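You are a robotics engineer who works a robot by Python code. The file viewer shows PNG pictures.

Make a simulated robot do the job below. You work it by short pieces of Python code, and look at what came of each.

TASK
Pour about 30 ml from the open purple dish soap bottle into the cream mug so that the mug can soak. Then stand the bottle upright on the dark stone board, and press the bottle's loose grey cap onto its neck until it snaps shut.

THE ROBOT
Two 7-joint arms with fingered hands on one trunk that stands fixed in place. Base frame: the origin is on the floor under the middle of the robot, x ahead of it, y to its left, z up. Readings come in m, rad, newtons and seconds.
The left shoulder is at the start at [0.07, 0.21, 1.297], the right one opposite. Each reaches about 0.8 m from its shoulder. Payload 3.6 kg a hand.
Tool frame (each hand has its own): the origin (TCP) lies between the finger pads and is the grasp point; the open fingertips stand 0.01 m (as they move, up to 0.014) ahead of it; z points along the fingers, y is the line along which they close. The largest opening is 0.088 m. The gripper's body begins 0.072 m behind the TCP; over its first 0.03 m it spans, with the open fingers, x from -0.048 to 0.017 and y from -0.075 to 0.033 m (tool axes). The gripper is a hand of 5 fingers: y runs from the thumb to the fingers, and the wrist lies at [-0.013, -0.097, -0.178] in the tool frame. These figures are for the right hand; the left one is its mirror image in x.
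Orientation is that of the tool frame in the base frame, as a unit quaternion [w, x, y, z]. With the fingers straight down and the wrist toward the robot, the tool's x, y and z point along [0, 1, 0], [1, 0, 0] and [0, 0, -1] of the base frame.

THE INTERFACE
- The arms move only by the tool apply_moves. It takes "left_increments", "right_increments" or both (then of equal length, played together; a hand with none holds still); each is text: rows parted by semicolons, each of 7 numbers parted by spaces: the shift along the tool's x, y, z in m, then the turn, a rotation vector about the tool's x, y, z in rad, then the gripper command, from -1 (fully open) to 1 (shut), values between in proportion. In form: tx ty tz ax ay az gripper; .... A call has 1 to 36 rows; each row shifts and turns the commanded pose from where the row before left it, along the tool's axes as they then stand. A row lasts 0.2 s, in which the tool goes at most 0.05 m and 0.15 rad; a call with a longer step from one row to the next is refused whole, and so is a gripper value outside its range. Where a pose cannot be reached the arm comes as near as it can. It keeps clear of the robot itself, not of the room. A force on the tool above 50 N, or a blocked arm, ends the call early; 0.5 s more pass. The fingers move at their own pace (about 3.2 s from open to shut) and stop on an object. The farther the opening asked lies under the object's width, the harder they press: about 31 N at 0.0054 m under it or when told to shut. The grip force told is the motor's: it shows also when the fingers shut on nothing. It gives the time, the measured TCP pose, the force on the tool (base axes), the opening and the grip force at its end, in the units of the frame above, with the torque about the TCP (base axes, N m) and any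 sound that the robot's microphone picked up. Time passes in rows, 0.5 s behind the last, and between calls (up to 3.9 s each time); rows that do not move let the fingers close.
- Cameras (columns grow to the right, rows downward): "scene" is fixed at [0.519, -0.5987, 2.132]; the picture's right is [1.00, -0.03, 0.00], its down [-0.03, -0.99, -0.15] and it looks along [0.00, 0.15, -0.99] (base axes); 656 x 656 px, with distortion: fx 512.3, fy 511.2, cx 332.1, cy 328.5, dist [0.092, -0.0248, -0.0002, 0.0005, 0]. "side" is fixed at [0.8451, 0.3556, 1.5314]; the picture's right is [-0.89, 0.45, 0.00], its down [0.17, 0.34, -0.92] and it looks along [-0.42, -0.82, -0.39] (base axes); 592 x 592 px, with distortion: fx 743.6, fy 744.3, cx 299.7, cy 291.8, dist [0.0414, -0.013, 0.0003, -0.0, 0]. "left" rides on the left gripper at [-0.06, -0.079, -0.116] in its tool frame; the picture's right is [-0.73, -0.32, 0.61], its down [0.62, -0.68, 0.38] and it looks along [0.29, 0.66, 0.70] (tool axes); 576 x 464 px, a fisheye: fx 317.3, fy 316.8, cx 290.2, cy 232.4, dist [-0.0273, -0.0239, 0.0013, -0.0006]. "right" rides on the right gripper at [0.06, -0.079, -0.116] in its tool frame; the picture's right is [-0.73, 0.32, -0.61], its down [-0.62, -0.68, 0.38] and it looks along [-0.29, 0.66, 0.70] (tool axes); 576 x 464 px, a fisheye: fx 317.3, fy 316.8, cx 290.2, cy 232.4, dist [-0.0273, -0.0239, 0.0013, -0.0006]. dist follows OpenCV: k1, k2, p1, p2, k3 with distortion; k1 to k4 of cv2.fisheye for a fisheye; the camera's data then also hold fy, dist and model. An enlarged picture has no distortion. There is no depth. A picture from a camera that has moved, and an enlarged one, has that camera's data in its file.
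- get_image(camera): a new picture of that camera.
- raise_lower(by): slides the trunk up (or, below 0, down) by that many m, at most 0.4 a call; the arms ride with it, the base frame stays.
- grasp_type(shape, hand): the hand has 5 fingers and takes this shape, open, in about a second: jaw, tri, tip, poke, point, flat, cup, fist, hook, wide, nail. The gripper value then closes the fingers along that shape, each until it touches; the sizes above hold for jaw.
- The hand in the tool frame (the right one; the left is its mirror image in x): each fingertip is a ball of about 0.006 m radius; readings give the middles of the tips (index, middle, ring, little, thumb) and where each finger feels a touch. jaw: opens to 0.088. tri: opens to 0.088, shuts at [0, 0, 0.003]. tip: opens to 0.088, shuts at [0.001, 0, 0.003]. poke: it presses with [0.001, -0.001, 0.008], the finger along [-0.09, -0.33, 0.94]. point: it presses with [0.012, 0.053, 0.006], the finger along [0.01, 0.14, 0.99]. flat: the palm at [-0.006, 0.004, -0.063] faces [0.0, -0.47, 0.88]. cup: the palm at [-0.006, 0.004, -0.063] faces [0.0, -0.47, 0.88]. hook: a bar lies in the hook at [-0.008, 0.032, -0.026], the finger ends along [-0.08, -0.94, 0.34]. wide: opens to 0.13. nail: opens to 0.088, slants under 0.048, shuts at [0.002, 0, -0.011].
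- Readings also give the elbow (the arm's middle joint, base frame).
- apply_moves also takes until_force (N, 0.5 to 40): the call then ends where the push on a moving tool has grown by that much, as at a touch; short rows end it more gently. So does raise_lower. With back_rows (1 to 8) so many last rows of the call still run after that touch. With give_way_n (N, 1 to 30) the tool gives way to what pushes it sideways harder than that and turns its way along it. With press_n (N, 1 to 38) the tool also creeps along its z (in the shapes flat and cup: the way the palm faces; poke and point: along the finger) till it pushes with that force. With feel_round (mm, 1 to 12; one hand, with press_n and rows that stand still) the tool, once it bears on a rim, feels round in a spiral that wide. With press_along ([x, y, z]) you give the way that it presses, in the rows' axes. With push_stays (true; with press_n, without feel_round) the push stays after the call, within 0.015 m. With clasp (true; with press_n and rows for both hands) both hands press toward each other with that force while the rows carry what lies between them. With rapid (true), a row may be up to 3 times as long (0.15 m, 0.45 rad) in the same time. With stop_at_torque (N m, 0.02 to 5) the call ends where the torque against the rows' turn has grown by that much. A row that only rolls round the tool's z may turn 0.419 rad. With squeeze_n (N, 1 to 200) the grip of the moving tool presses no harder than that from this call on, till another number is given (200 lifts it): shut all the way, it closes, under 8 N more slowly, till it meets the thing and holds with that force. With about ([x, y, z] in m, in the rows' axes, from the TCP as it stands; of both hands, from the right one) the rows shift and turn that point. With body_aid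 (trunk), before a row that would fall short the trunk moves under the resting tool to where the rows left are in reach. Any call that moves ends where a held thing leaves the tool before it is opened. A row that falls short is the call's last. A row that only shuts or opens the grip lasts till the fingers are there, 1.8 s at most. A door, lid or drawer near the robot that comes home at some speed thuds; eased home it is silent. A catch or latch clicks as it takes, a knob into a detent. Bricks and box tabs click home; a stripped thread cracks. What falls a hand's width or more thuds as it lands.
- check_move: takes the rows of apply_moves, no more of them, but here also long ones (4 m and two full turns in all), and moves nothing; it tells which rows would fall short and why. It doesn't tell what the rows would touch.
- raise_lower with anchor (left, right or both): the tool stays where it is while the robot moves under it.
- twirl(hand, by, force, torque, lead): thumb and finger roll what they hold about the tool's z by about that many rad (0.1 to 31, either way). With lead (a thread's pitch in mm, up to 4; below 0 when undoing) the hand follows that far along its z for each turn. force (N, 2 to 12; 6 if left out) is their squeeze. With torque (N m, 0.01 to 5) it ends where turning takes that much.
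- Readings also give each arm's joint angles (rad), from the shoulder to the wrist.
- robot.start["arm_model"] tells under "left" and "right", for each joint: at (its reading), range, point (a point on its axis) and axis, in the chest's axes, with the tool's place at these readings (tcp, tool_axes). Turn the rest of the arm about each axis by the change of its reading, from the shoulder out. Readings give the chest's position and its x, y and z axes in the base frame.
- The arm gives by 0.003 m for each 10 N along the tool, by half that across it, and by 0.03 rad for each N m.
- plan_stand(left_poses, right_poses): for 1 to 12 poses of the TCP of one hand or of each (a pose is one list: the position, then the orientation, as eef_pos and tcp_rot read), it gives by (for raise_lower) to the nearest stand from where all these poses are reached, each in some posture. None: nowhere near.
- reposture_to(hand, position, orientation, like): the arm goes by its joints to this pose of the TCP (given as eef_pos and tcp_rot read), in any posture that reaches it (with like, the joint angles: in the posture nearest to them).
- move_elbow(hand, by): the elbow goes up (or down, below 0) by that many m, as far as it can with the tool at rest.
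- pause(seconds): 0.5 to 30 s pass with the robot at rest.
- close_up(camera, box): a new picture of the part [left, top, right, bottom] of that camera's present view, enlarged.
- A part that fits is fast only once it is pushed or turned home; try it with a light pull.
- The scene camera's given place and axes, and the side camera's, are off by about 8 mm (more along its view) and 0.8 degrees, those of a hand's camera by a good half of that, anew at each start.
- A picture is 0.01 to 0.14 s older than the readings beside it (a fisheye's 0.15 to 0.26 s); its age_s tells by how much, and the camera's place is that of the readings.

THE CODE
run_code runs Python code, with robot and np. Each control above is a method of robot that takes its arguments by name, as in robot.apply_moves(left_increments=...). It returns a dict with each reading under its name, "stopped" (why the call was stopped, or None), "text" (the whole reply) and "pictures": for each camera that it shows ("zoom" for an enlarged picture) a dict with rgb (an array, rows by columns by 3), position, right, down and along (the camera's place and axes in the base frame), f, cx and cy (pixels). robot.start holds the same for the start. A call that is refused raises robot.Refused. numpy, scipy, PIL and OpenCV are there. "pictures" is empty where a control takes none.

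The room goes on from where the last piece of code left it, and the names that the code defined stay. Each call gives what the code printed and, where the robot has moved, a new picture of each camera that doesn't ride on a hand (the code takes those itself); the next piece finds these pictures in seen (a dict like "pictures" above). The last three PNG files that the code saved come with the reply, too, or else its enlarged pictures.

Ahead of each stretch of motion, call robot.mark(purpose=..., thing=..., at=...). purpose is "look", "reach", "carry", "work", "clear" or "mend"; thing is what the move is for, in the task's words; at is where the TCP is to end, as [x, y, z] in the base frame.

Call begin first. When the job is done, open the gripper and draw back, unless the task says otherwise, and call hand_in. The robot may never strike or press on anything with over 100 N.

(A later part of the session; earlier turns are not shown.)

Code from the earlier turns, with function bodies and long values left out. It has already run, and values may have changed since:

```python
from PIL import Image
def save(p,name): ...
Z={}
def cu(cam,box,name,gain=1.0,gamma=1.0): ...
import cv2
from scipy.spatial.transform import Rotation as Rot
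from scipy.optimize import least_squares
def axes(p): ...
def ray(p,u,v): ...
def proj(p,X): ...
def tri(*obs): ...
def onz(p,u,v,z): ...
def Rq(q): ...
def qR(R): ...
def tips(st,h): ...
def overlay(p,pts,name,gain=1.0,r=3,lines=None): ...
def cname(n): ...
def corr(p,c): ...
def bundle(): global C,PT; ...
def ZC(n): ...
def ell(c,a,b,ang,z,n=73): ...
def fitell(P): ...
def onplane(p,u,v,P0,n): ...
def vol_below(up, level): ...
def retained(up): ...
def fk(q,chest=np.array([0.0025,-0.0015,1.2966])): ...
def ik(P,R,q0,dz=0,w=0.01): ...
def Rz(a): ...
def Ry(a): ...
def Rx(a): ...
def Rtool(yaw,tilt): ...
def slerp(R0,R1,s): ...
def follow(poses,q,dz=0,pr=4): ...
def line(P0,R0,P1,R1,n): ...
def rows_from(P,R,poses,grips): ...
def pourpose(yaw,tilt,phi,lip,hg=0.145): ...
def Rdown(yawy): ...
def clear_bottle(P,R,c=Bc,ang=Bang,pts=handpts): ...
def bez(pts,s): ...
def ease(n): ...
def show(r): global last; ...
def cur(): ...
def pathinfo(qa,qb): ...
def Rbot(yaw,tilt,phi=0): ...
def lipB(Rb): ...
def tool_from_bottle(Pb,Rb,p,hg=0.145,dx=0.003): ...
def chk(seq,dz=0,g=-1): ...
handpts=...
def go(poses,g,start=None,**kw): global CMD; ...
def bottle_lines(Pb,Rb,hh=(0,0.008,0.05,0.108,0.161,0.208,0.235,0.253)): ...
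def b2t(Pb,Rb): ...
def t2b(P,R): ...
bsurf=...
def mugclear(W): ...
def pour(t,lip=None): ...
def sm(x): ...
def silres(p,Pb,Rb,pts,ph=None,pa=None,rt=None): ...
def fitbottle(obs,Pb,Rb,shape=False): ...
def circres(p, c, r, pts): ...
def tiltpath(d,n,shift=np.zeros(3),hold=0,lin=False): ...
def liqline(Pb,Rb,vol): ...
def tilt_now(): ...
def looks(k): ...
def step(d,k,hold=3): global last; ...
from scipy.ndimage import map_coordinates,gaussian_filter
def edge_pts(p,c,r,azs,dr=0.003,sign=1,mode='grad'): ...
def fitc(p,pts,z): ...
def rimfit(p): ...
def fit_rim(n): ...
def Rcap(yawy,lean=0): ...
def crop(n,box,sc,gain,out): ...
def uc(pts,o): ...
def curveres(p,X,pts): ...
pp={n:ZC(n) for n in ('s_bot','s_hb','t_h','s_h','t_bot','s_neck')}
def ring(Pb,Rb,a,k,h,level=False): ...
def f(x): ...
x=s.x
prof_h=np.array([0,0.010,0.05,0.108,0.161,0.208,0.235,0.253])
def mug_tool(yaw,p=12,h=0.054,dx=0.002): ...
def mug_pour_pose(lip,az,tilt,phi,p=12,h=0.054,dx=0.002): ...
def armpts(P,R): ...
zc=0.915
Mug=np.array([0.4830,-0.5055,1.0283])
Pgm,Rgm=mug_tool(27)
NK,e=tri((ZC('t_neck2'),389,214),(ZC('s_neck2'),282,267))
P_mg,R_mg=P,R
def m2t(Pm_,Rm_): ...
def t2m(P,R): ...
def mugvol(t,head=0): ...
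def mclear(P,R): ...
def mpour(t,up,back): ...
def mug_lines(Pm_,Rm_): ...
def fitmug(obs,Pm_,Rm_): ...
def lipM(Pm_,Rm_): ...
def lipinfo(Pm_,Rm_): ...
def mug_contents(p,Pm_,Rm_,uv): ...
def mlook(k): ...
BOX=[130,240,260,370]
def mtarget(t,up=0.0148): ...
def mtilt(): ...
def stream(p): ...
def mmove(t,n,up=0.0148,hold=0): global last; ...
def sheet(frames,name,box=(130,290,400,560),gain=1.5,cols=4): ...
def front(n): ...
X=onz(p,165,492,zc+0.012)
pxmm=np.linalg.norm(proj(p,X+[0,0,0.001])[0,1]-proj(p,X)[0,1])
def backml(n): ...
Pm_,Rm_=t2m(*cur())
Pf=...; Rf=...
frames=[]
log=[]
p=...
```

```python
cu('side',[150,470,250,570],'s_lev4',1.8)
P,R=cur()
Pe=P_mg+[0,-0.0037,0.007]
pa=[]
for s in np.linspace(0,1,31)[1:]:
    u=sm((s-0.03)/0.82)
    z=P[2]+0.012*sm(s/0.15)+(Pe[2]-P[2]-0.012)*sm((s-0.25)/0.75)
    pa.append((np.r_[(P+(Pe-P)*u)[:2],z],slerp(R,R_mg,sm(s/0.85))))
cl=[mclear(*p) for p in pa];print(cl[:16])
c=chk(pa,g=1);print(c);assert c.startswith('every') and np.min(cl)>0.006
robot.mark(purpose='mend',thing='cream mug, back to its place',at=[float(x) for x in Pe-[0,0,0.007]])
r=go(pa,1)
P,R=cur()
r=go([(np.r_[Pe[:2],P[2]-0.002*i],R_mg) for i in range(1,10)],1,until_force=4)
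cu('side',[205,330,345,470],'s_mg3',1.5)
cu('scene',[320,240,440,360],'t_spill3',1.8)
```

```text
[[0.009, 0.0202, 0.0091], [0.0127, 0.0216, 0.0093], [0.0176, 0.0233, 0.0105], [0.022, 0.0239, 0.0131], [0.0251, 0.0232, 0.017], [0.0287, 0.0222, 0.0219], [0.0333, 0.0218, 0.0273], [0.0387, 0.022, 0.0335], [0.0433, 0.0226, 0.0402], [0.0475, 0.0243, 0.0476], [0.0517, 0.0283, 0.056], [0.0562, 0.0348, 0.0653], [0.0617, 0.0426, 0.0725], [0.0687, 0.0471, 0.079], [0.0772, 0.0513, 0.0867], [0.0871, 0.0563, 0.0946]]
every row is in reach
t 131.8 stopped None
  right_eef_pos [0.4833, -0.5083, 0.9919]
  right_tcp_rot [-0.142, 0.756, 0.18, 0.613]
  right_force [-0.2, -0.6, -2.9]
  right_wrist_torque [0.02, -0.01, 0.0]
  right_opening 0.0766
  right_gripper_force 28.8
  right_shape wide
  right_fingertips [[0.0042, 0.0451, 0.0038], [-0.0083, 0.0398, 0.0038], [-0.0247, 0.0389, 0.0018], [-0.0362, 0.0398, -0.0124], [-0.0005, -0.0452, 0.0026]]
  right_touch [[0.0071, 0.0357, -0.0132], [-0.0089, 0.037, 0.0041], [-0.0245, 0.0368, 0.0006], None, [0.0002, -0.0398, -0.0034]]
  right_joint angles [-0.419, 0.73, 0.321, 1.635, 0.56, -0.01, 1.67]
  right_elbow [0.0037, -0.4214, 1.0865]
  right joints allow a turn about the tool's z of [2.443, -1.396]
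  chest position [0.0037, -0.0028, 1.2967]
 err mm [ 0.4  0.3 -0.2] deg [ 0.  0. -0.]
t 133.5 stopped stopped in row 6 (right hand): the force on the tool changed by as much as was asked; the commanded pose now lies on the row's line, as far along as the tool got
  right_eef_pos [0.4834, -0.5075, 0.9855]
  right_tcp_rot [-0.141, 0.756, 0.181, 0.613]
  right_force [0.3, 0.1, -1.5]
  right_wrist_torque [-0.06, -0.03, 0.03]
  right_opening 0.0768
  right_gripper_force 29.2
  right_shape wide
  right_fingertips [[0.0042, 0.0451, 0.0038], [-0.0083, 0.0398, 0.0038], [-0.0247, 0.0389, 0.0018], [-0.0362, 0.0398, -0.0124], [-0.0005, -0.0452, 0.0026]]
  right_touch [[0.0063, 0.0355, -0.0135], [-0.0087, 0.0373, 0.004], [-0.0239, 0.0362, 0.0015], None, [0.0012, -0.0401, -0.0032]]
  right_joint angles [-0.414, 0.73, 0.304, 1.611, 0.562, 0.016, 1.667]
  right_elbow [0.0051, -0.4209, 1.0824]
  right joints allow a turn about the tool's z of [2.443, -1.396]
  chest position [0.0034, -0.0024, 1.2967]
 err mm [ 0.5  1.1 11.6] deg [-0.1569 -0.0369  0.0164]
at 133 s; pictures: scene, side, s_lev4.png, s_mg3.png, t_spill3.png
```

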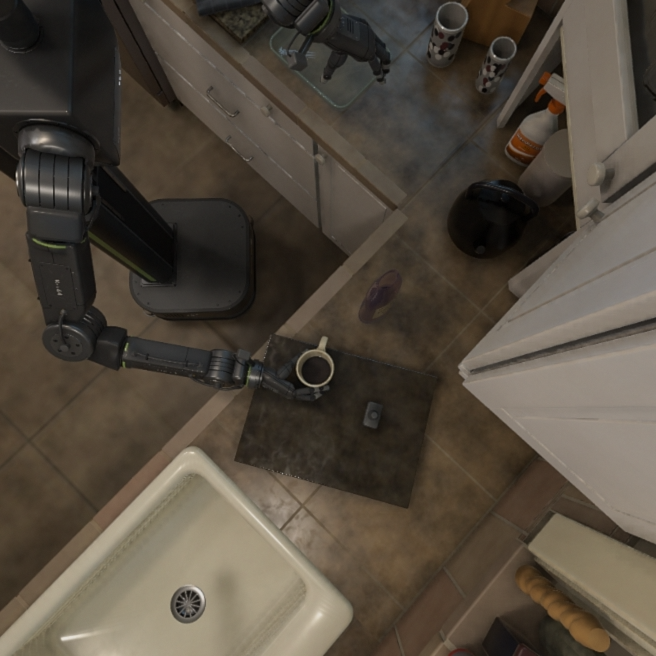

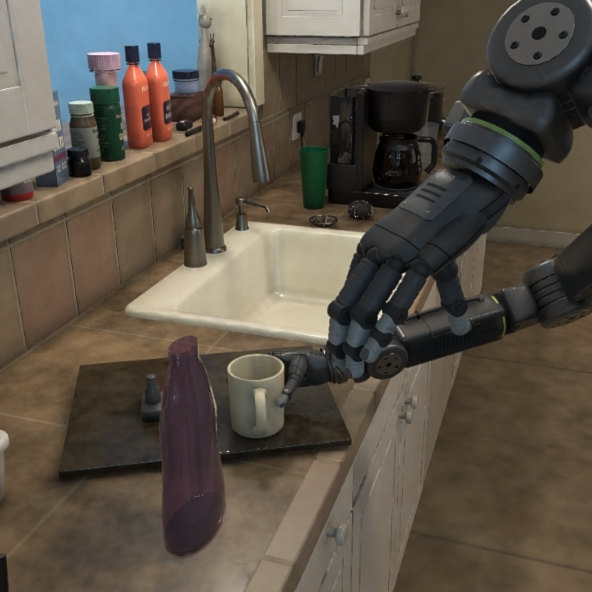

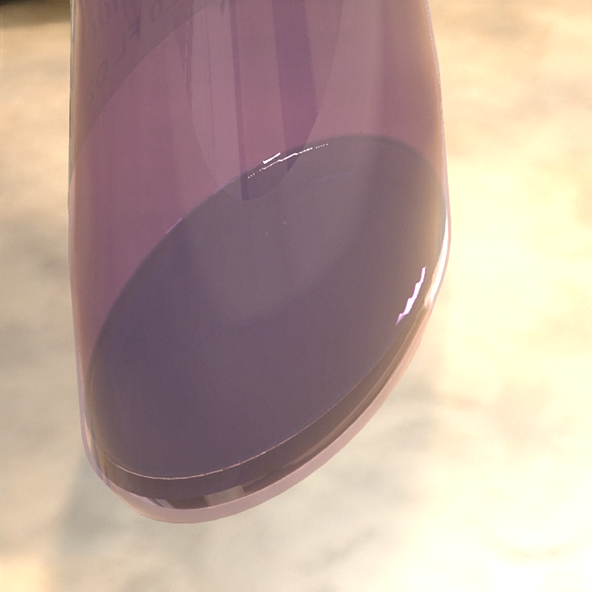

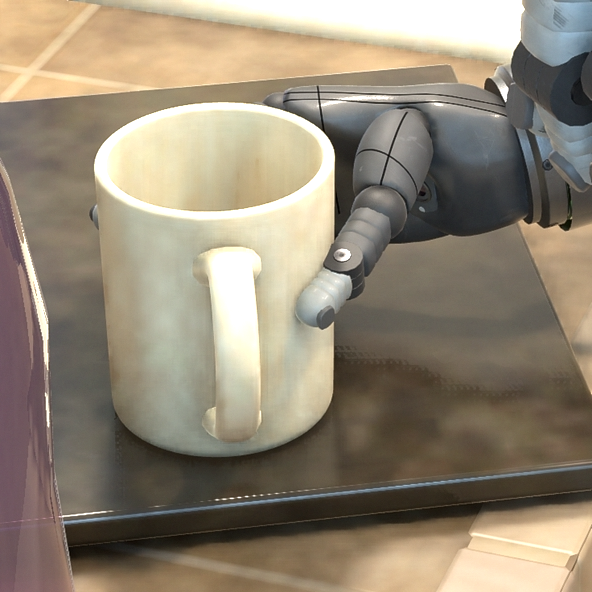

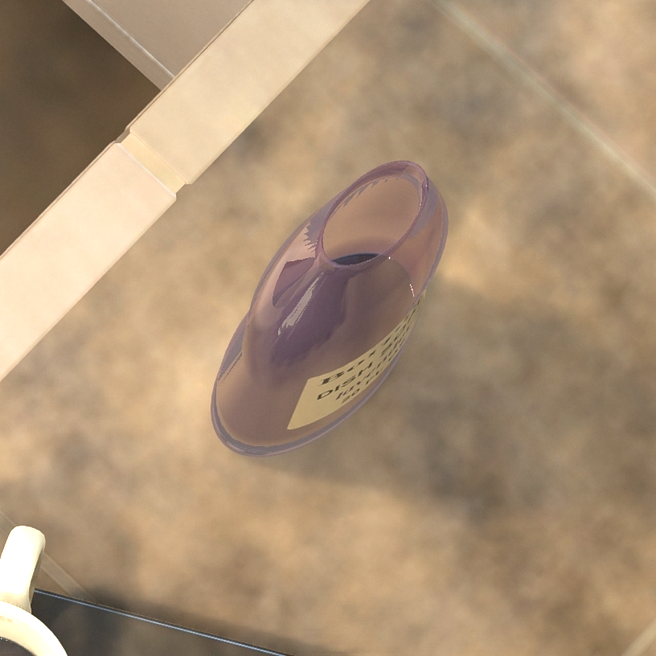

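```python
cu('side',[150,470,250,570],'s_lev5',1.8)
print(backml('s_lev4'),backml('s_lev5'))
crop('s_lev5',[60,330,460,540],3,2.3,'o1');crop('s_lev5',[60,110,460,340],3,2.3,'o2')
cu('scene',[275,338,345,408],'t_m12',1.6)
```

```text
(np.float64(13.004404552931476), np.float64(16.40984652121002)) (np.float64(13.005616722876283), np.float64(16.411376120098684))
at 133 s; pictures: o1.png, o2.png, t_m12.png
```

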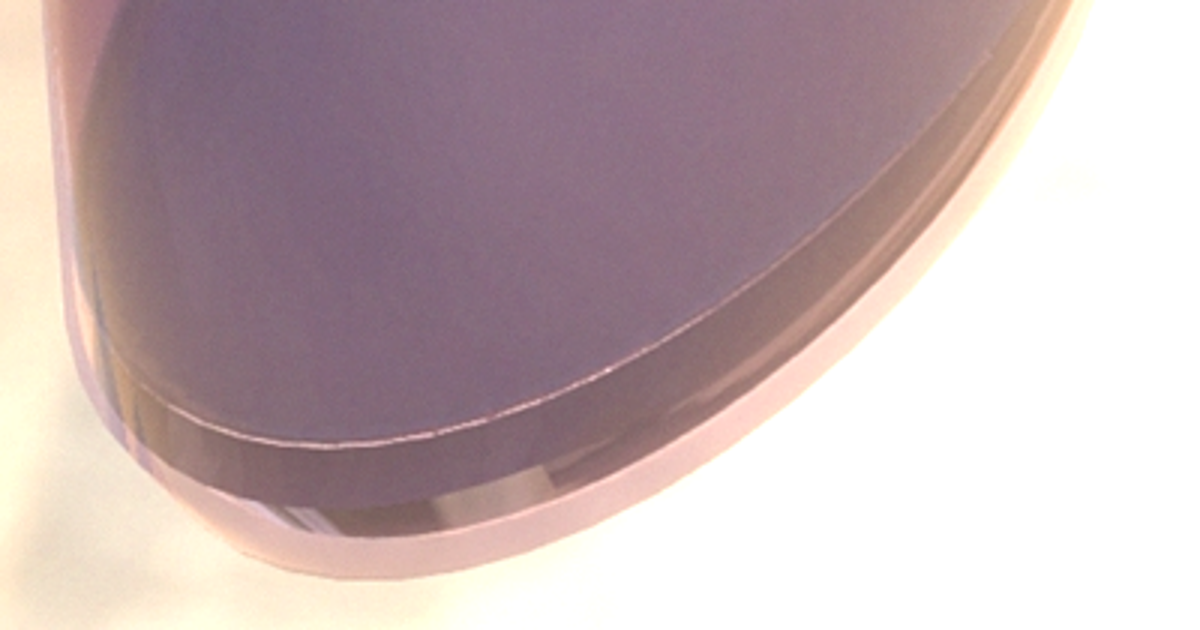

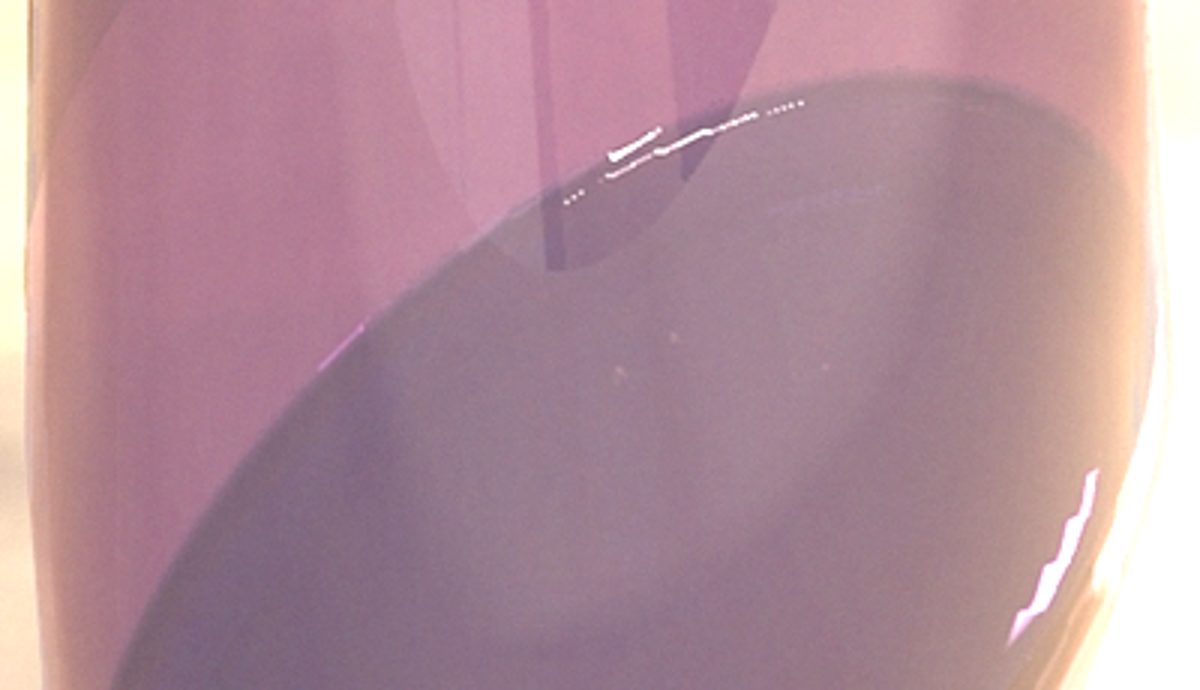

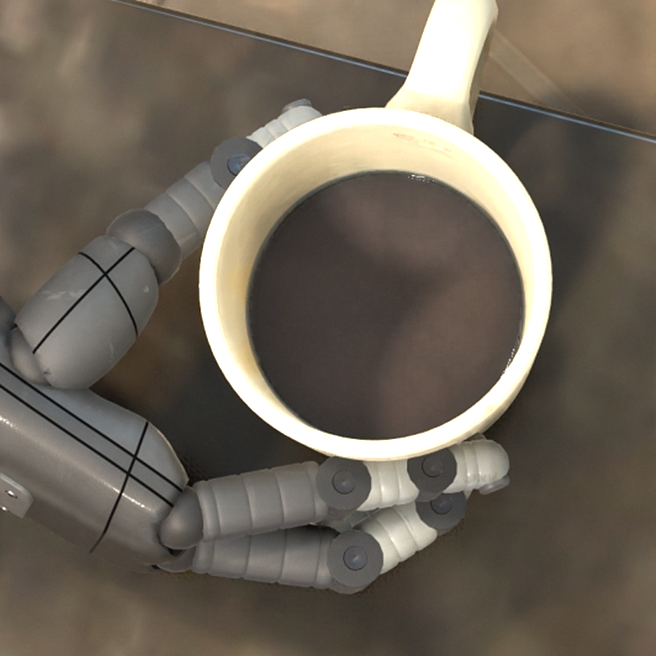

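```python
d2=dict(s=np.vstack([uc([(130,380),(200,421),(260,440),(330,446),(430,436),(520,408),(610,370),(700,318),(800,247),(900,155),(990,52)],(60,330)),uc([(130,650),(200,520),(320,368),(470,245),(610,155),(750,97),(850,76),(920,72),(1000,83),(1080,125)],(60,110))]),
 b=uc([(330,535),(400,538),(480,524),(560,497),(650,454),(750,390),(850,305),(940,205)],(60,330)),o=uc([(245,555),(300,573),(380,581),(480,567),(580,532),(680,478),(780,408),(870,325),(960,222)],(60,330)))
pp['s_lev5']=ZC('s_lev5');pp['s_neck2']=ZC('s_neck2');pp['t_neck2']=ZC('t_neck2')
def f2(x):
    k,ab,hb,ao,as0,h0,as1,h1,an,amax=x[:10];P2=np.r_[NK[:2],NK[2]-0.253]+x[20:23];R2=Rbot(45+x[23]*57.3,0);h2=x[24];p=pp['s_lev5']
    return np.concatenate([f(x[:20]),curveres(p,ring(P2,R2,(as0+as1)/2,k,h2),d2['s'])/0.15,curveres(p,ring(P2,R2,ab,k,hb),d2['b'])/0.15,curveres(p,ring(P2,R2,ao,k,0),d2['o'])/0.15,x[20:23]/0.002])
s=least_squares(f2,np.r_[x,0,0,0,0,0.015],x_scale=0.001,loss='soft_l1');y=s.x
print(y[:10],y[20:],np.std(s.fun));Ar=np.pi*y[0]*((y[4]+y[6])/2)**2*1e6
print('area',Ar/100,'first pour',Ar*(y[5]-y[7]),'net',Ar*(y[5]-y[24]),'start',Ar*(y[5]-y[2])-3)
print(np.round(s.fun[-41:]*0.15,2))
```

```text
[0.5461 0.0493 0.0029 0.05   0.0548 0.0202 0.0547 0.0118 0.0231 0.0556] [-0.0004 -0.0014  0.0014 -0.022   0.0152] 1.1317131022938263
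area 51.42772062515951 first pour 43.61532441721119 net 26.20127180241405 start 86.0091333583557
[ 0.28 -0.18 -0.13 -0.09  0.07 -0.02  0.07  0.04  0.1  -0.01 -0.03 -0.3  -0.03  0.24 -0.18 -0.03 -0.02 -0.06  0.    0.12  0.12 -0.08  0.07  0.06
  0.03  0.04  0.05 -0.06 -0.25  0.08 -0.03  0.04  0.12  0.1  -0.03 -0.07 -0.28 -0.37 -0.03 -0.1   0.11]
at 133 s; pictures: none, as the robot has not moved
```

```python
P,R=cur()
Pab=Pgm-0.012*Rz(27)[:,0]+[0,0,0.12]
P0_=P-[0,0,0.0005]
pa=[(P0_,R),(P0_,R),(P0_,R)]+[(bez([P0_,P0_-0.02*Rz(27)[:,0]+[0,0,0.03],Pab],s),R) for s in ease(10)]
robot.mark(purpose='clear',thing='cream mug',at=[float(v) for v in Pab])
r=go(pa,[1]+[-1]*12)
r=robot.grasp_type(shape='jaw',hand='right');show(r)
Gb,Rgb=tool_from_bottle(np.r_[NK[:2],zc],Rbot(44.5,0),8,hg=0.143,dx=0.0)
P,R=cur()
pa=[(bez([P,P+0.08*Rz(45)[:,0]+[0,0,0.02],Gb-0.07*Rgb[:,2]+[0,0,0.035],Gb],s),slerp(R,Rgb,sm(s/0.65))) for s in ease(14)]
cl=[(round(float(clear_bottle(a,b,c=NK[:2],ang=np.radians(45),pts=handpts)),3),round(float(mugclear(armpts(a,b))),3)) for a,b in pa];print(cl)
c=chk(pa);print(c);assert c.startswith('every') and min(v[1] for v in cl)>0.02
robot.mark(purpose='reach',thing='purple dish soap bottle',at=[float(v) for v in Gb])
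r=go(pa,-1)
cu('scene',[310,240,440,370],'t_g3',1.6)
cu('scene',[275,338,345,408],'t_m13',1.4)
```

```text
t 137.7 stopped None
  right_eef_pos [0.4727, -0.5115, 1.1049]
  right_tcp_rot [-0.142, 0.756, 0.18, 0.613]
  right_force [0.1, -0.9, 0.5]
  right_wrist_torque [0.02, 0.03, -0.02]
  right_opening 0.1296
  right_gripper_force 0.0
  right_shape wide
  right_fingertips [[0.0051, 0.0693, -0.0119], [-0.0089, 0.0703, -0.0107], [-0.0229, 0.0709, -0.0147], [-0.0374, 0.0641, -0.0294], [-0.0001, -0.071, -0.0127]]
  right_joint angles [-0.569, 0.812, 0.6, 1.923, 0.658, -0.281, 1.728]
  right_elbow [-0.0162, -0.4446, 1.1138]
  right joints allow a turn about the tool's z of [2.443, -1.92]
  chest position [0.0032, -0.0024, 1.2967]
 err mm [-1.3899 -1.4601 -0.3   ] deg [ 0.1569  0.0369 -0.0164]
t 138.6 stopped None
  right_eef_pos [0.4727, -0.5115, 1.1051]
  right_tcp_rot [-0.142, 0.756, 0.18, 0.613]
  right_force [0.7, 0.1, 0.0]
  right_wrist_torque [0.0, 0.01, -0.02]
  right_opening 0.0873
  right_gripper_force 0.1
  right_shape jaw
  right_fingertips [[0.0051, 0.0502, 0.0017], [-0.0095, 0.0512, 0.0029], [-0.0232, 0.0521, -0.0013], [-0.0362, 0.0497, -0.0171], [0.0017, -0.0508, 0.0011]]
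  right_joint angles [-0.569, 0.81, 0.6, 1.923, 0.66, -0.279, 1.728]
  right_elbow [-0.0162, -0.4446, 1.1138]
  chest position [0.0032, -0.0024, 1.2967]
[(0.154, 0.03), (0.143, 0.033), (0.13, 0.035), (0.115, 0.037), (0.099, 0.04), (0.083, 0.041), (0.066, 0.039), (0.051, 0.037), (0.036, 0.031), (0.026, 0.031), (0.021, 0.04), (0.018, 0.051), (0.017, 0.06), (0.013, 0.065)]
every row is in reach
t 142.1 stopped None
  right_eef_pos [0.6305, -0.3488, 1.0579]
  right_tcp_rot [-0.248, 0.697, 0.286, 0.608]
  right_force [-0.5, 0.0, 0.8]
  right_wrist_torque [-0.02, 0.0, 0.03]
  right_opening 0.082
  right_gripper_force 0.1
  right_shape jaw
  right_fingertips [[0.0051, 0.0502, 0.0017], [-0.0087, 0.0511, 0.0035], [-0.023, 0.0513, 0.0], [-0.0362, 0.0469, -0.0157], [0.0003, -0.0495, 0.0015]]
  right_joint angles [0.208, 0.791, -0.234, 1.538, 0.696, -0.126, 1.6]
  right_elbow [0.1448, -0.4245, 1.0857]
  right joints allow a turn about the tool's z of [2.269, -1.396]
  chest position [0.0038, -0.0015, 1.2968]
 err mm [-0.9923  1.9737 -0.1   ] deg [ 0.0197 -0.189   0.0166]
at 143 s; pictures: scene, side, t_g3.png, t_m13.png
```

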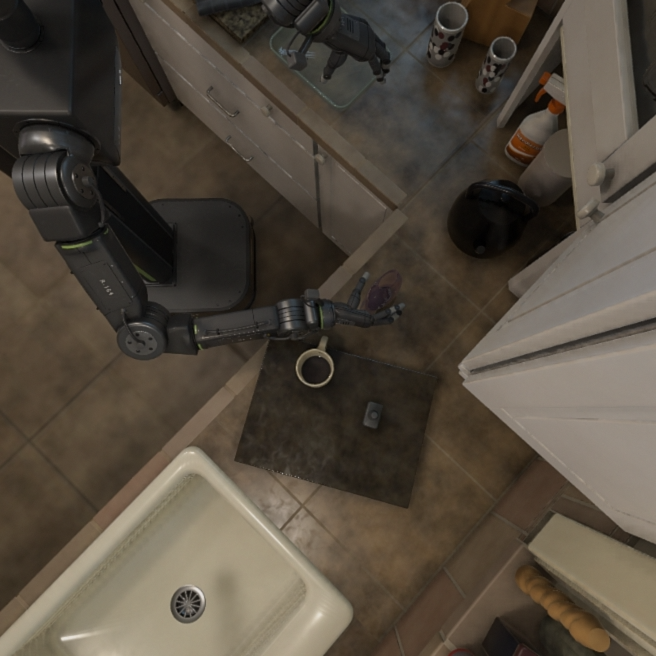

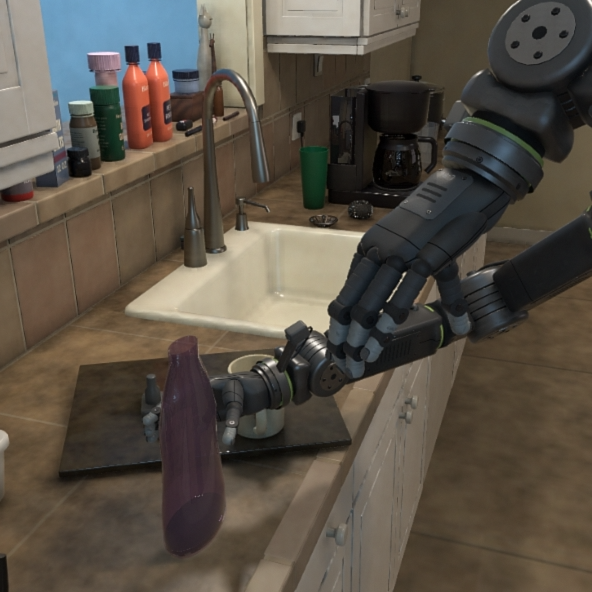

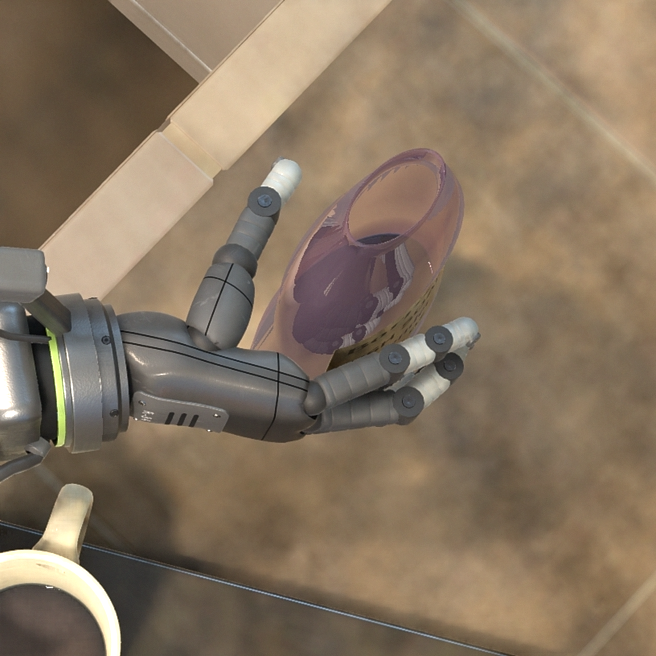

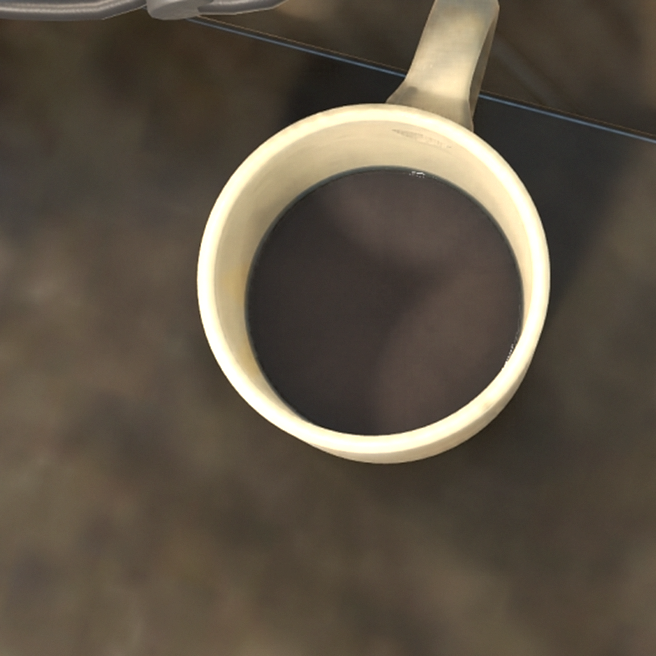

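```python
Mug=Mug+[0.0002,0.0016,0]
P,R=cur();Pg=np.r_[NK[:2]+[0.0003,-0.0006],P[2]]
r=go([(Pg,R)]*3,[-0.6,1,1],squeeze_n=29)
assert 0.03<r['right_opening']<0.05
P,R=cur();Pb0=np.r_[NK[:2]+[-0.0005,0.0005],zc];Rb0=Rbot(43,0);HB_R=R.T@Rb0;HB_t=R.T@(Pb0-P)
Z['r_g4']=robot.get_image(camera='right')['pictures']['right']
YAW,PHI=52,13;dirp=Rz(YAW)[:,0];axp=Rz(YAW)[:,1];LIP=Mug+[0,0,0.024]-0.007*dirp
Pq,Rq_=pour(89,LIP+[0,0,0.006])
pa=[]
for s in np.linspace(0,1,35)[1:]:
    u=sm((s-0.17)/0.78)
    z=P[2]+(1.225-P[2])*sm(s/0.36)+(Pq[2]-1.225)*sm((s-0.5)/0.5)
    pa.append((np.r_[(P+(Pq-P)*u)[:2],z],slerp(R,Rq_,sm((s-0.2)/0.8))))
cl=[round(float(mugclear(t2b(a,b)[0]+bsurf@t2b(a,b)[1].T)),3) for a,b in pa];print(cl)
c=chk(pa,g=1);print(c);print(chk(pa[1::2]+[pour(t) for t in (95,100,105,110)],g=1));assert c.startswith('every') and min(cl)>0.018
robot.mark(purpose='carry',thing='purple dish soap bottle, to the cream mug',at=[float(v) for v in Pq])
r=go(pa+[pa[-1]]*2,1)
cu('right',[20,90,240,310],'r_m20',1.1)
cu('right',[20,110,150,240],'r_z20',1.1)
cu('side',[215,205,365,355],'s_all20',1.3)
Pb,Rb=t2b(*cur());overlay(ZC('s_all20'),None,'s_all20',1.6,lines=bottle_lines(Pb,Rb,(0.01,0.161,0.253)))
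```

```text
t 147.4 stopped None
  left_mean force [-0.14, 0.12, 0.23]
  right_eef_pos [0.634, -0.3537, 1.0584]
  right_tcp_rot [-0.249, 0.697, 0.287, 0.609]
  right_force [0.4, -0.8, -0.1]
  right_mean force [0.48, -0.04, 0.07]
  right_wrist_torque [-0.07, -0.1, 0.01]
  right_opening 0.0384
  right_gripper_force 28.9
  right_shape jaw
  right_fingertips [[0.0037, 0.0304, 0.0035], [-0.0092, 0.0287, 0.0034], [-0.023, 0.0288, 0.0004], [-0.0364, 0.0271, -0.0111], [0.0013, -0.0286, 0.0037]]
  right_touch [[0.005, 0.0271, 0.0034], [-0.0087, 0.0258, 0.0033], [-0.0225, 0.0252, 0.0002], [-0.0362, 0.0238, -0.009], [0.0014, -0.0237, 0.0027]]
  right_joint angles [0.215, 0.805, -0.246, 1.529, 0.707, -0.113, 1.602]
  right_elbow [0.1417, -0.4282, 1.0904]
  right joints allow a turn about the tool's z of [2.094, -1.396]
  chest position [0.0038, -0.0016, 1.2969]
 err mm [ 2.2077 -2.3263  0.5   ] deg [ 0.043  -0.0755  0.1211]
[0.116, 0.116, 0.116, 0.116, 0.116, 0.116, 0.114, 0.11, 0.105, 0.1, 0.092, 0.083, 0.074, 0.071, 0.068, 0.062, 0.051, 0.047, 0.047, 0.045, 0.046, 0.056, 0.067, 0.075, 0.078, 0.074, 0.066, 0.058, 0.05, 0.042, 0.034, 0.028, 0.023, 0.022]
every row is in reach
every row is in reach
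t 155.4 stopped None
  left_mean force [-0.01, 0.05, 0.4]
  right_eef_pos [0.4103, -0.5955, 1.0822]
  right_tcp_rot [0.112, 0.895, 0.431, -0.012]
  right_force [-0.7, 0.3, -0.4]
  right_mean force [0.16, 0.07, -1.28]
  right_wrist_torque [0.04, -0.03, 0.02]
  right_opening 0.0368
  right_gripper_force 29.1
  right_shape jaw
  right_fingertips [[0.0057, 0.0283, 0.003], [-0.0092, 0.0287, 0.0034], [-0.023, 0.0288, 0.0004], [-0.0361, 0.0284, -0.0096], [-0.0015, -0.0283, 0.0017]]
  right_touch [[0.0059, 0.026, 0.0031], [-0.0094, 0.0267, 0.0031], [-0.0234, 0.0241, 0.0], [-0.0362, 0.0232, -0.0089], [-0.0018, -0.0254, 0.0022]]
  right_joint angles [-0.62, 1.136, 0.74, 1.941, 0.614, -1.204, 0.761]
  right_elbow [0.0255, -0.4981, 1.1928]
  right joints allow a turn about the tool's z of [0.349, -2.269]
  chest position [0.0034, -0.0031, 1.2966]
 err mm [-1.3984  1.0265  1.2842] deg [0.1416 0.3928 0.1232]
at 157 s; pictures: scene, side, r_m20.png, r_z20.png, s_all20.png
```

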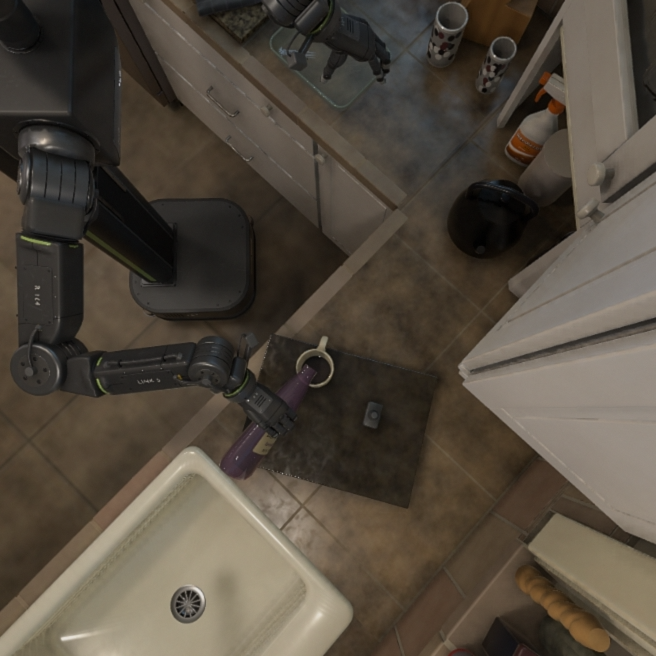

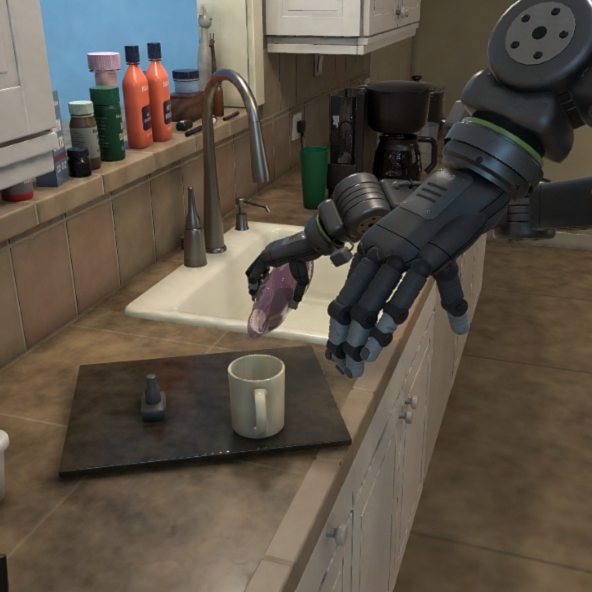

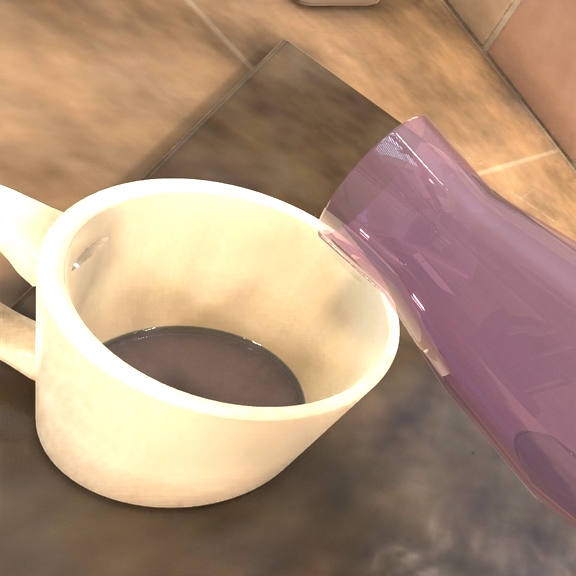

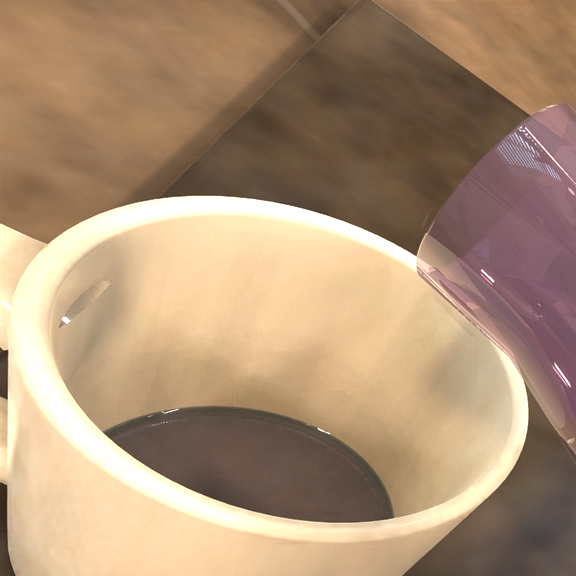

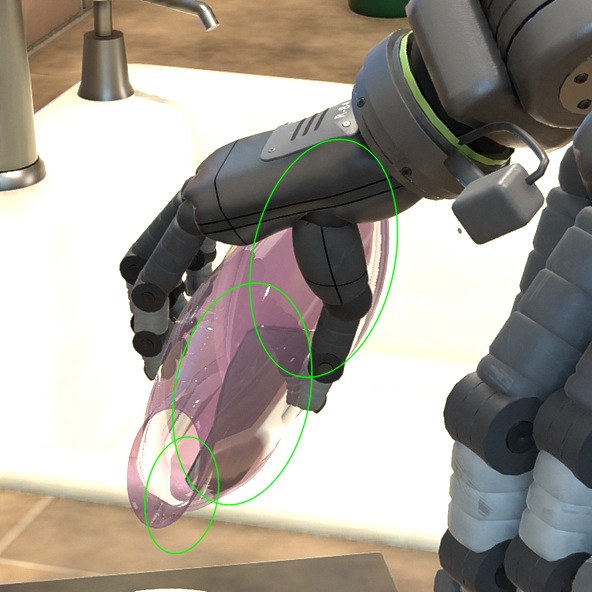

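```python
def muglevel(n,z0=0.947):
    c,sd_=fit_rim(n);p=ZC(n);azs=np.arange(-60,5,6);rw=0.0343
    pts=edge_pts(p,np.r_[c[:2],z0],rw,azs,mode='grad',dr=0.004)
    zz=np.array([least_squares(lambda x:circres(p,np.r_[c[:2],x[0]],rw,[q]),[0.945]).x[0] for q in pts])
    h=np.median(zz-c[2])*1000+89.4;print(n,c,round(sd_,2),np.round((zz-c[2])*1000+89.4,1),'edge mm',round(h,2),'ml to edge',round(h*3.675,1));return h
muglevel('r_m20');muglevel('r_z20')
p=ZC('t_m13');print(fitc(p,edge_pts(p,np.r_[Mug[:2],0.947],0.0345,np.arange(0,175,6)),0.947))
cu('right',[60,40,484,464],'r_all20',1.3);cu('scene',[220,330,380,490],'t_p20',1.8)
a=np.hstack([np.clip(np.asarray(Z[n]['rgb'])*1.3,0,255).astype('uint8') for n in ('r_all2','r_all20')]);Image.fromarray(a).save('o1.png')
cu('right',[35,170,115,250],'r_zz20',1.5)
```

```text
r_m20 [ 0.4806 -0.5026  1.0275] 0.35 [7.6 7.8 7.8 8.  8.  7.6 7.4 7.5 8.2 8.3 8.3] edge mm 7.82 ml to edge 28.8
r_z20 [ 0.4807 -0.5024  1.0271] 0.55 [8.2 8.3 8.3 8.3 8.3 8.  7.7 8.  8.3 8.3 8.4] edge mm 8.28 ml to edge 30.4
(array([ 0.4832, -0.5037,  0.0342]), np.float64(0.03142897614182587))
at 157 s; pictures: t_p20.png, o1.png, r_zz20.png
```

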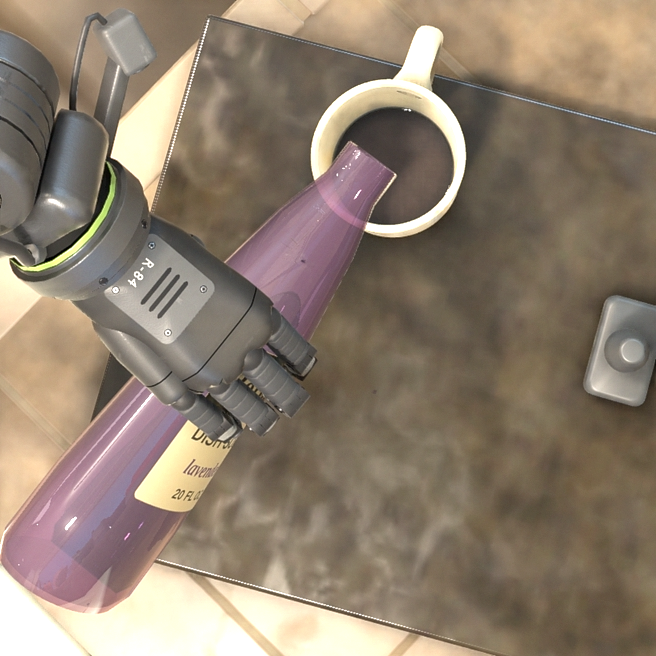

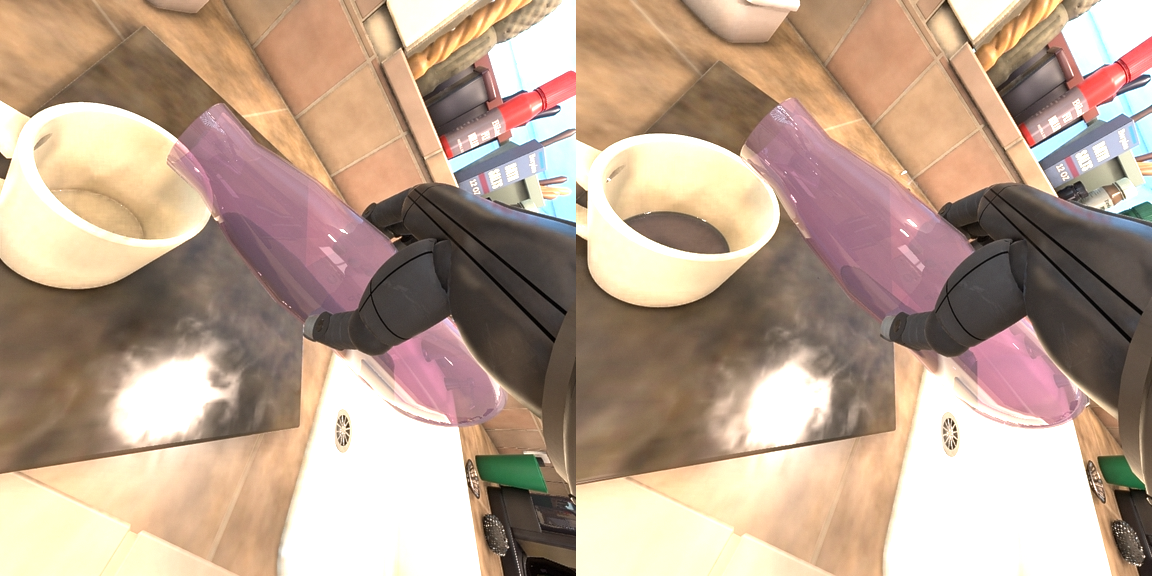

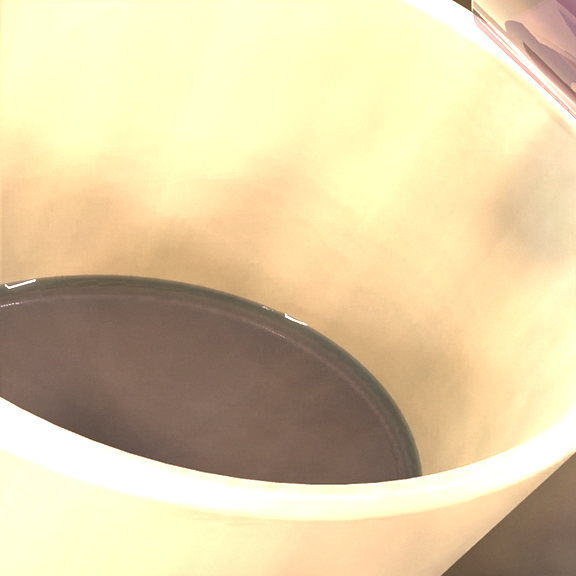

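```python
def autosil(n,Pb,Rb,excl,w=7):
    p=ZC(n);a=np.asarray(p['rgb']).astype(float)
    g=gaussian_filter((a[...,2]-a[...,1])/(a.sum(2)+30),0.8);gi=gaussian_filter(np.log(a.mean(2)+5),0.8)
    m=np.zeros(a.shape[:2],np.uint8);E=[proj(p,L) for L in bottle_lines(Pb,Rb,prof_h)]
    for e_,f_ in zip(E[:-1],E[1:]): cv2.fillConvexPoly(m,cv2.convexHull(np.round(np.vstack([e_,f_])).astype(np.int32)),1)
    c=max(cv2.findContours(m,cv2.RETR_EXTERNAL,cv2.CHAIN_APPROX_NONE)[0],key=len)[:,0].astype(float);out=[]
    for i in range(0,len(c),14):
        q=c[i];t=c[(i+4)%len(c)]-c[i-4];nn=np.array([t[1],-t[0]])/np.linalg.norm(t)
        if min(q)<10 or max(q)>m.shape[0]-10 or excl(*q): continue
        ss=np.arange(-w,w+.01,0.25);uv=q+np.outer(ss,nn)
        sc_=np.abs(np.gradient(map_coordinates(g,[uv[:,1],uv[:,0]],order=1)))*3+np.abs(np.gradient(map_coordinates(gi,[uv[:,1],uv[:,0]],order=1)))
        out.append(uv[np.argmax(sc_)])
    return out
ex=lambda u,v:(u>360 and v<372) or (295<u<360 and v>310)
def toolpose_of(p):
    A=axes(p);A0=axes(Z['r_g4']);return None
def cam2tool(n):
    p=Z[n];ref=Z['r_all20'];P,R=cur()
    Rc=axes(p).T@axes(ref);return np.array(p['position'])+Rc@(P-ref['position']),Rc@R
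res={}
for tag,ns in (('first',('r_all2','r_m2')),('now',('r_all20','r_m20'))):
    Pt,Rt=cam2tool(ns[0]);Pb,Rb=t2b(Pt,Rt);c=Pb+Rb[:,2]*0.143;Rb=Rb@Ry(-2);Pb=c-Rb[:,2]*(0.143 if tag=='now' else 0.146)
    for w in (14,6,4):
        ob={ns[0]:autosil(ns[0],Pb,Rb,ex,w*0.6+1),ns[1]:autosil(ns[1],Pb,Rb,lambda u,v:False,w)}
        import io,contextlib
        with contextlib.redirect_stdout(io.StringIO()) as fo: Pb,Rb=fitbottle(ob,Pb,Rb)
    print(tag,'tilt',np.degrees(np.arccos(Rb[2,2])),Rb[2],'lip',Pb+Rb@lipB(Rb)-Mug,fo.getvalue()[-300:]);res[tag]=(Pb,Rb)
    overlay(ZC(ns[0]),None,'o_'+tag,1.4,lines=bottle_lines(Pb,Rb,(0.01,0.161,0.253)))
print(tilt_now())
Pb,Rb=res['now'];overlay(ZC('s_all20'),None,'s_all20',1.6,lines=bottle_lines(Pb,Rb,(0.01,0.161,0.253)))
```

```text
first tilt 93.22932154955329 [-0.9778 -0.2018 -0.0563] lip [-0.0051 -0.0052  0.0231] 5 -1.8  0.9 -1.4  1.2 -2.4 -0.1  2.4 -0.6
 -2.   0.7 -0.1 -0.1 -0.1 -0.1 -0.2  0.3  0.3  0.4 -0.3  0.  -0.2  0.2  0.2  0.3  0.1 -0.1  0.1  1.2  1.4  1.4 -0.6 -0.4 -0.6  1.2  1.1  0.8  0.9
  0.9 -0.1 -0.6 -0.5 -0.4 -0.7 -0.6 -0.6  1.4 -0.4 -1.6  0.8 -0.2 -0.2 -0.2 -0.2  0.1  0.3  0.   0.   0.  -0.4]

now tilt 85.96871146329974 [-0.9734 -0.2179  0.0703] lip [-0.0071 -0.0042  0.0405] 8 -1.5  0.4  0.8  1.1 -0.9
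 -0.7 -0.   1.1  1.4  1.6 -0.1  0.1  1.4  1.5  1.5  1.4  0.5 -0.9 -0.4 -0.7 -0.5 -0.2 -0.2  0.1  0.1  0.5  0.7  0.5  0.6  0.6  0.2  0.1  0.1  1.3
  1.4  0.9  0.2 -0.2  1.1  1.1 -0.3 -0.2 -1.2 -1.1  1.2  0.3  0.6 -0.1 -0.2 -0.4 -1.6 -0.8 -0.7 -0.4 -0.5 -0.5 -0.8 -1.  -0.4]

89.12984445171627
at 157 s; pictures: o_first.png, o_now.png, s_all20.png
```

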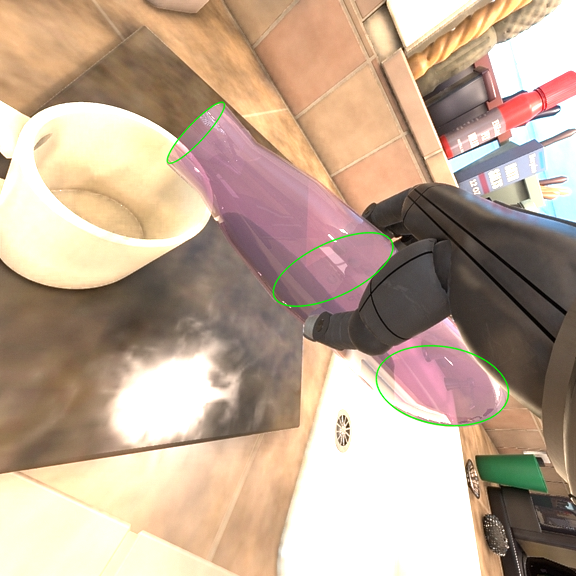

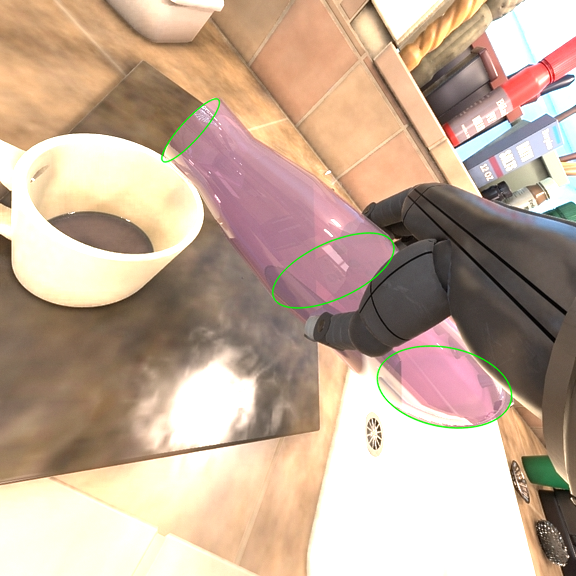

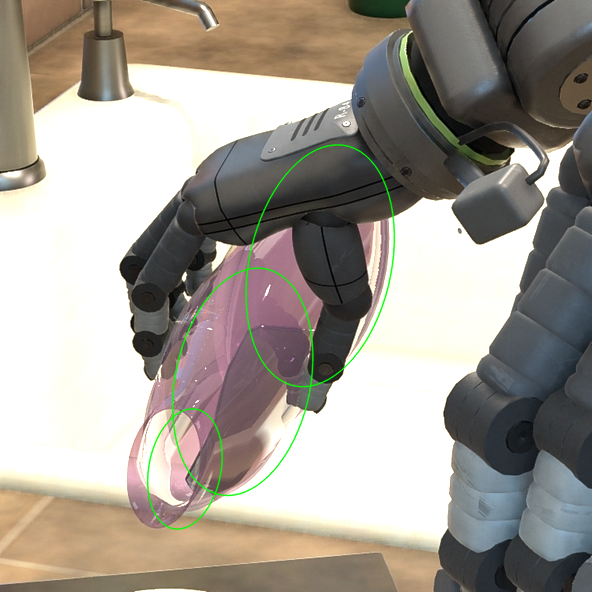

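```python
Pb,Rb=res['now'];P,R=cur();HB_R=R.T@Rb;HB_t=R.T@(Pb-P)
az=np.arctan2(Rb[1,2],Rb[0,2]);dirp=np.array([np.cos(az),np.sin(az),0]);axp=np.array([-dirp[1],dirp[0],0])
L0=Pb+Rb@lipB(Rb);LT=L0+[0.0012,0.0016,-0.016];T0=tilt_now()+0.6;Pref,Rref=P,R
def at_tilt(t,L=None):
    Q=Rot.from_rotvec(axp*np.radians(t-T0)).as_matrix();return (LT if L is None else L)+Q@(Pref-L0),Q@Rref
SB=[215,305,305,395]
def bstream(p):
    a=cv2.blur(np.asarray(p['rgb']),(3,3)).astype(float)[350:478,190:345];return int((a[...,1]<0.68*np.median(a[...,1])).sum())
print([bstream(Z[n]) for n in ('s_n8','s_n9','s_n10','s_n11')])
p=robot.close_up(camera='side',box=SB)['pictures']['zoom'];assert bstream(p)<10
def run(tp):
    global last
    P,R=cur();last=robot.apply_moves(right_increments=rows_from(P,R,tp,1));print(last['t'],last['stopped'],round(tilt_now()+0.6,2),last['right_joint angles'])
tp=[at_tilt(T0+(99.8-T0)*s,L0+(LT-L0)*min(1,s*1.2)) for s in ease(12)]
pulse=[at_tilt(t) for t in (101.2,102.3,103.2,98,94,92,92,92)]
c=chk(tp+pulse+[at_tilt(107)],g=1);print(c);assert c.startswith('every')
robot.mark(purpose='work',thing='pour dish soap into the cream mug',at=[float(v) for v in tp[-1][0]])
run(tp);frames=[]
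for i in range(2):
    p=robot.close_up(camera='side',box=SB)['pictures']['zoom'];frames.append(p);sv=bstream(p)
    if sv>=10: break
if sv>=10: run([at_tilt(t) for t in (96,93,92,92,92)])
else: run(pulse)
frames.append(robot.close_up(camera='side',box=SB)['pictures']['zoom']);print([bstream(f) for f in frames])
sheet(frames,'o1',box=(120,60,440,520),gain=1.3,cols=3)
cu('right',[20,90,240,310],'r_m21',1.1);muglevel('r_m21')
```

```text
[0, 1968, 0, 0]
every row is in reach
159.7 None 99.72 [-0.623, 1.279, 0.628, 1.981, 0.49, -1.34, 0.833]
162.0 None 92.14 [-0.642, 1.201, 0.684, 1.948, 0.552, -1.239, 0.81]
[0, 0, 0]
r_m21 [ 0.482  -0.5026  1.028 ] 0.17 [ 9.9 10.1 10.  10.1 10.  10.1 10.1 10.1 10.  10.  10.1] edge mm 10.05 ml to edge 36.9
at 163 s; pictures: scene, side, o1.png, r_m21.png
```

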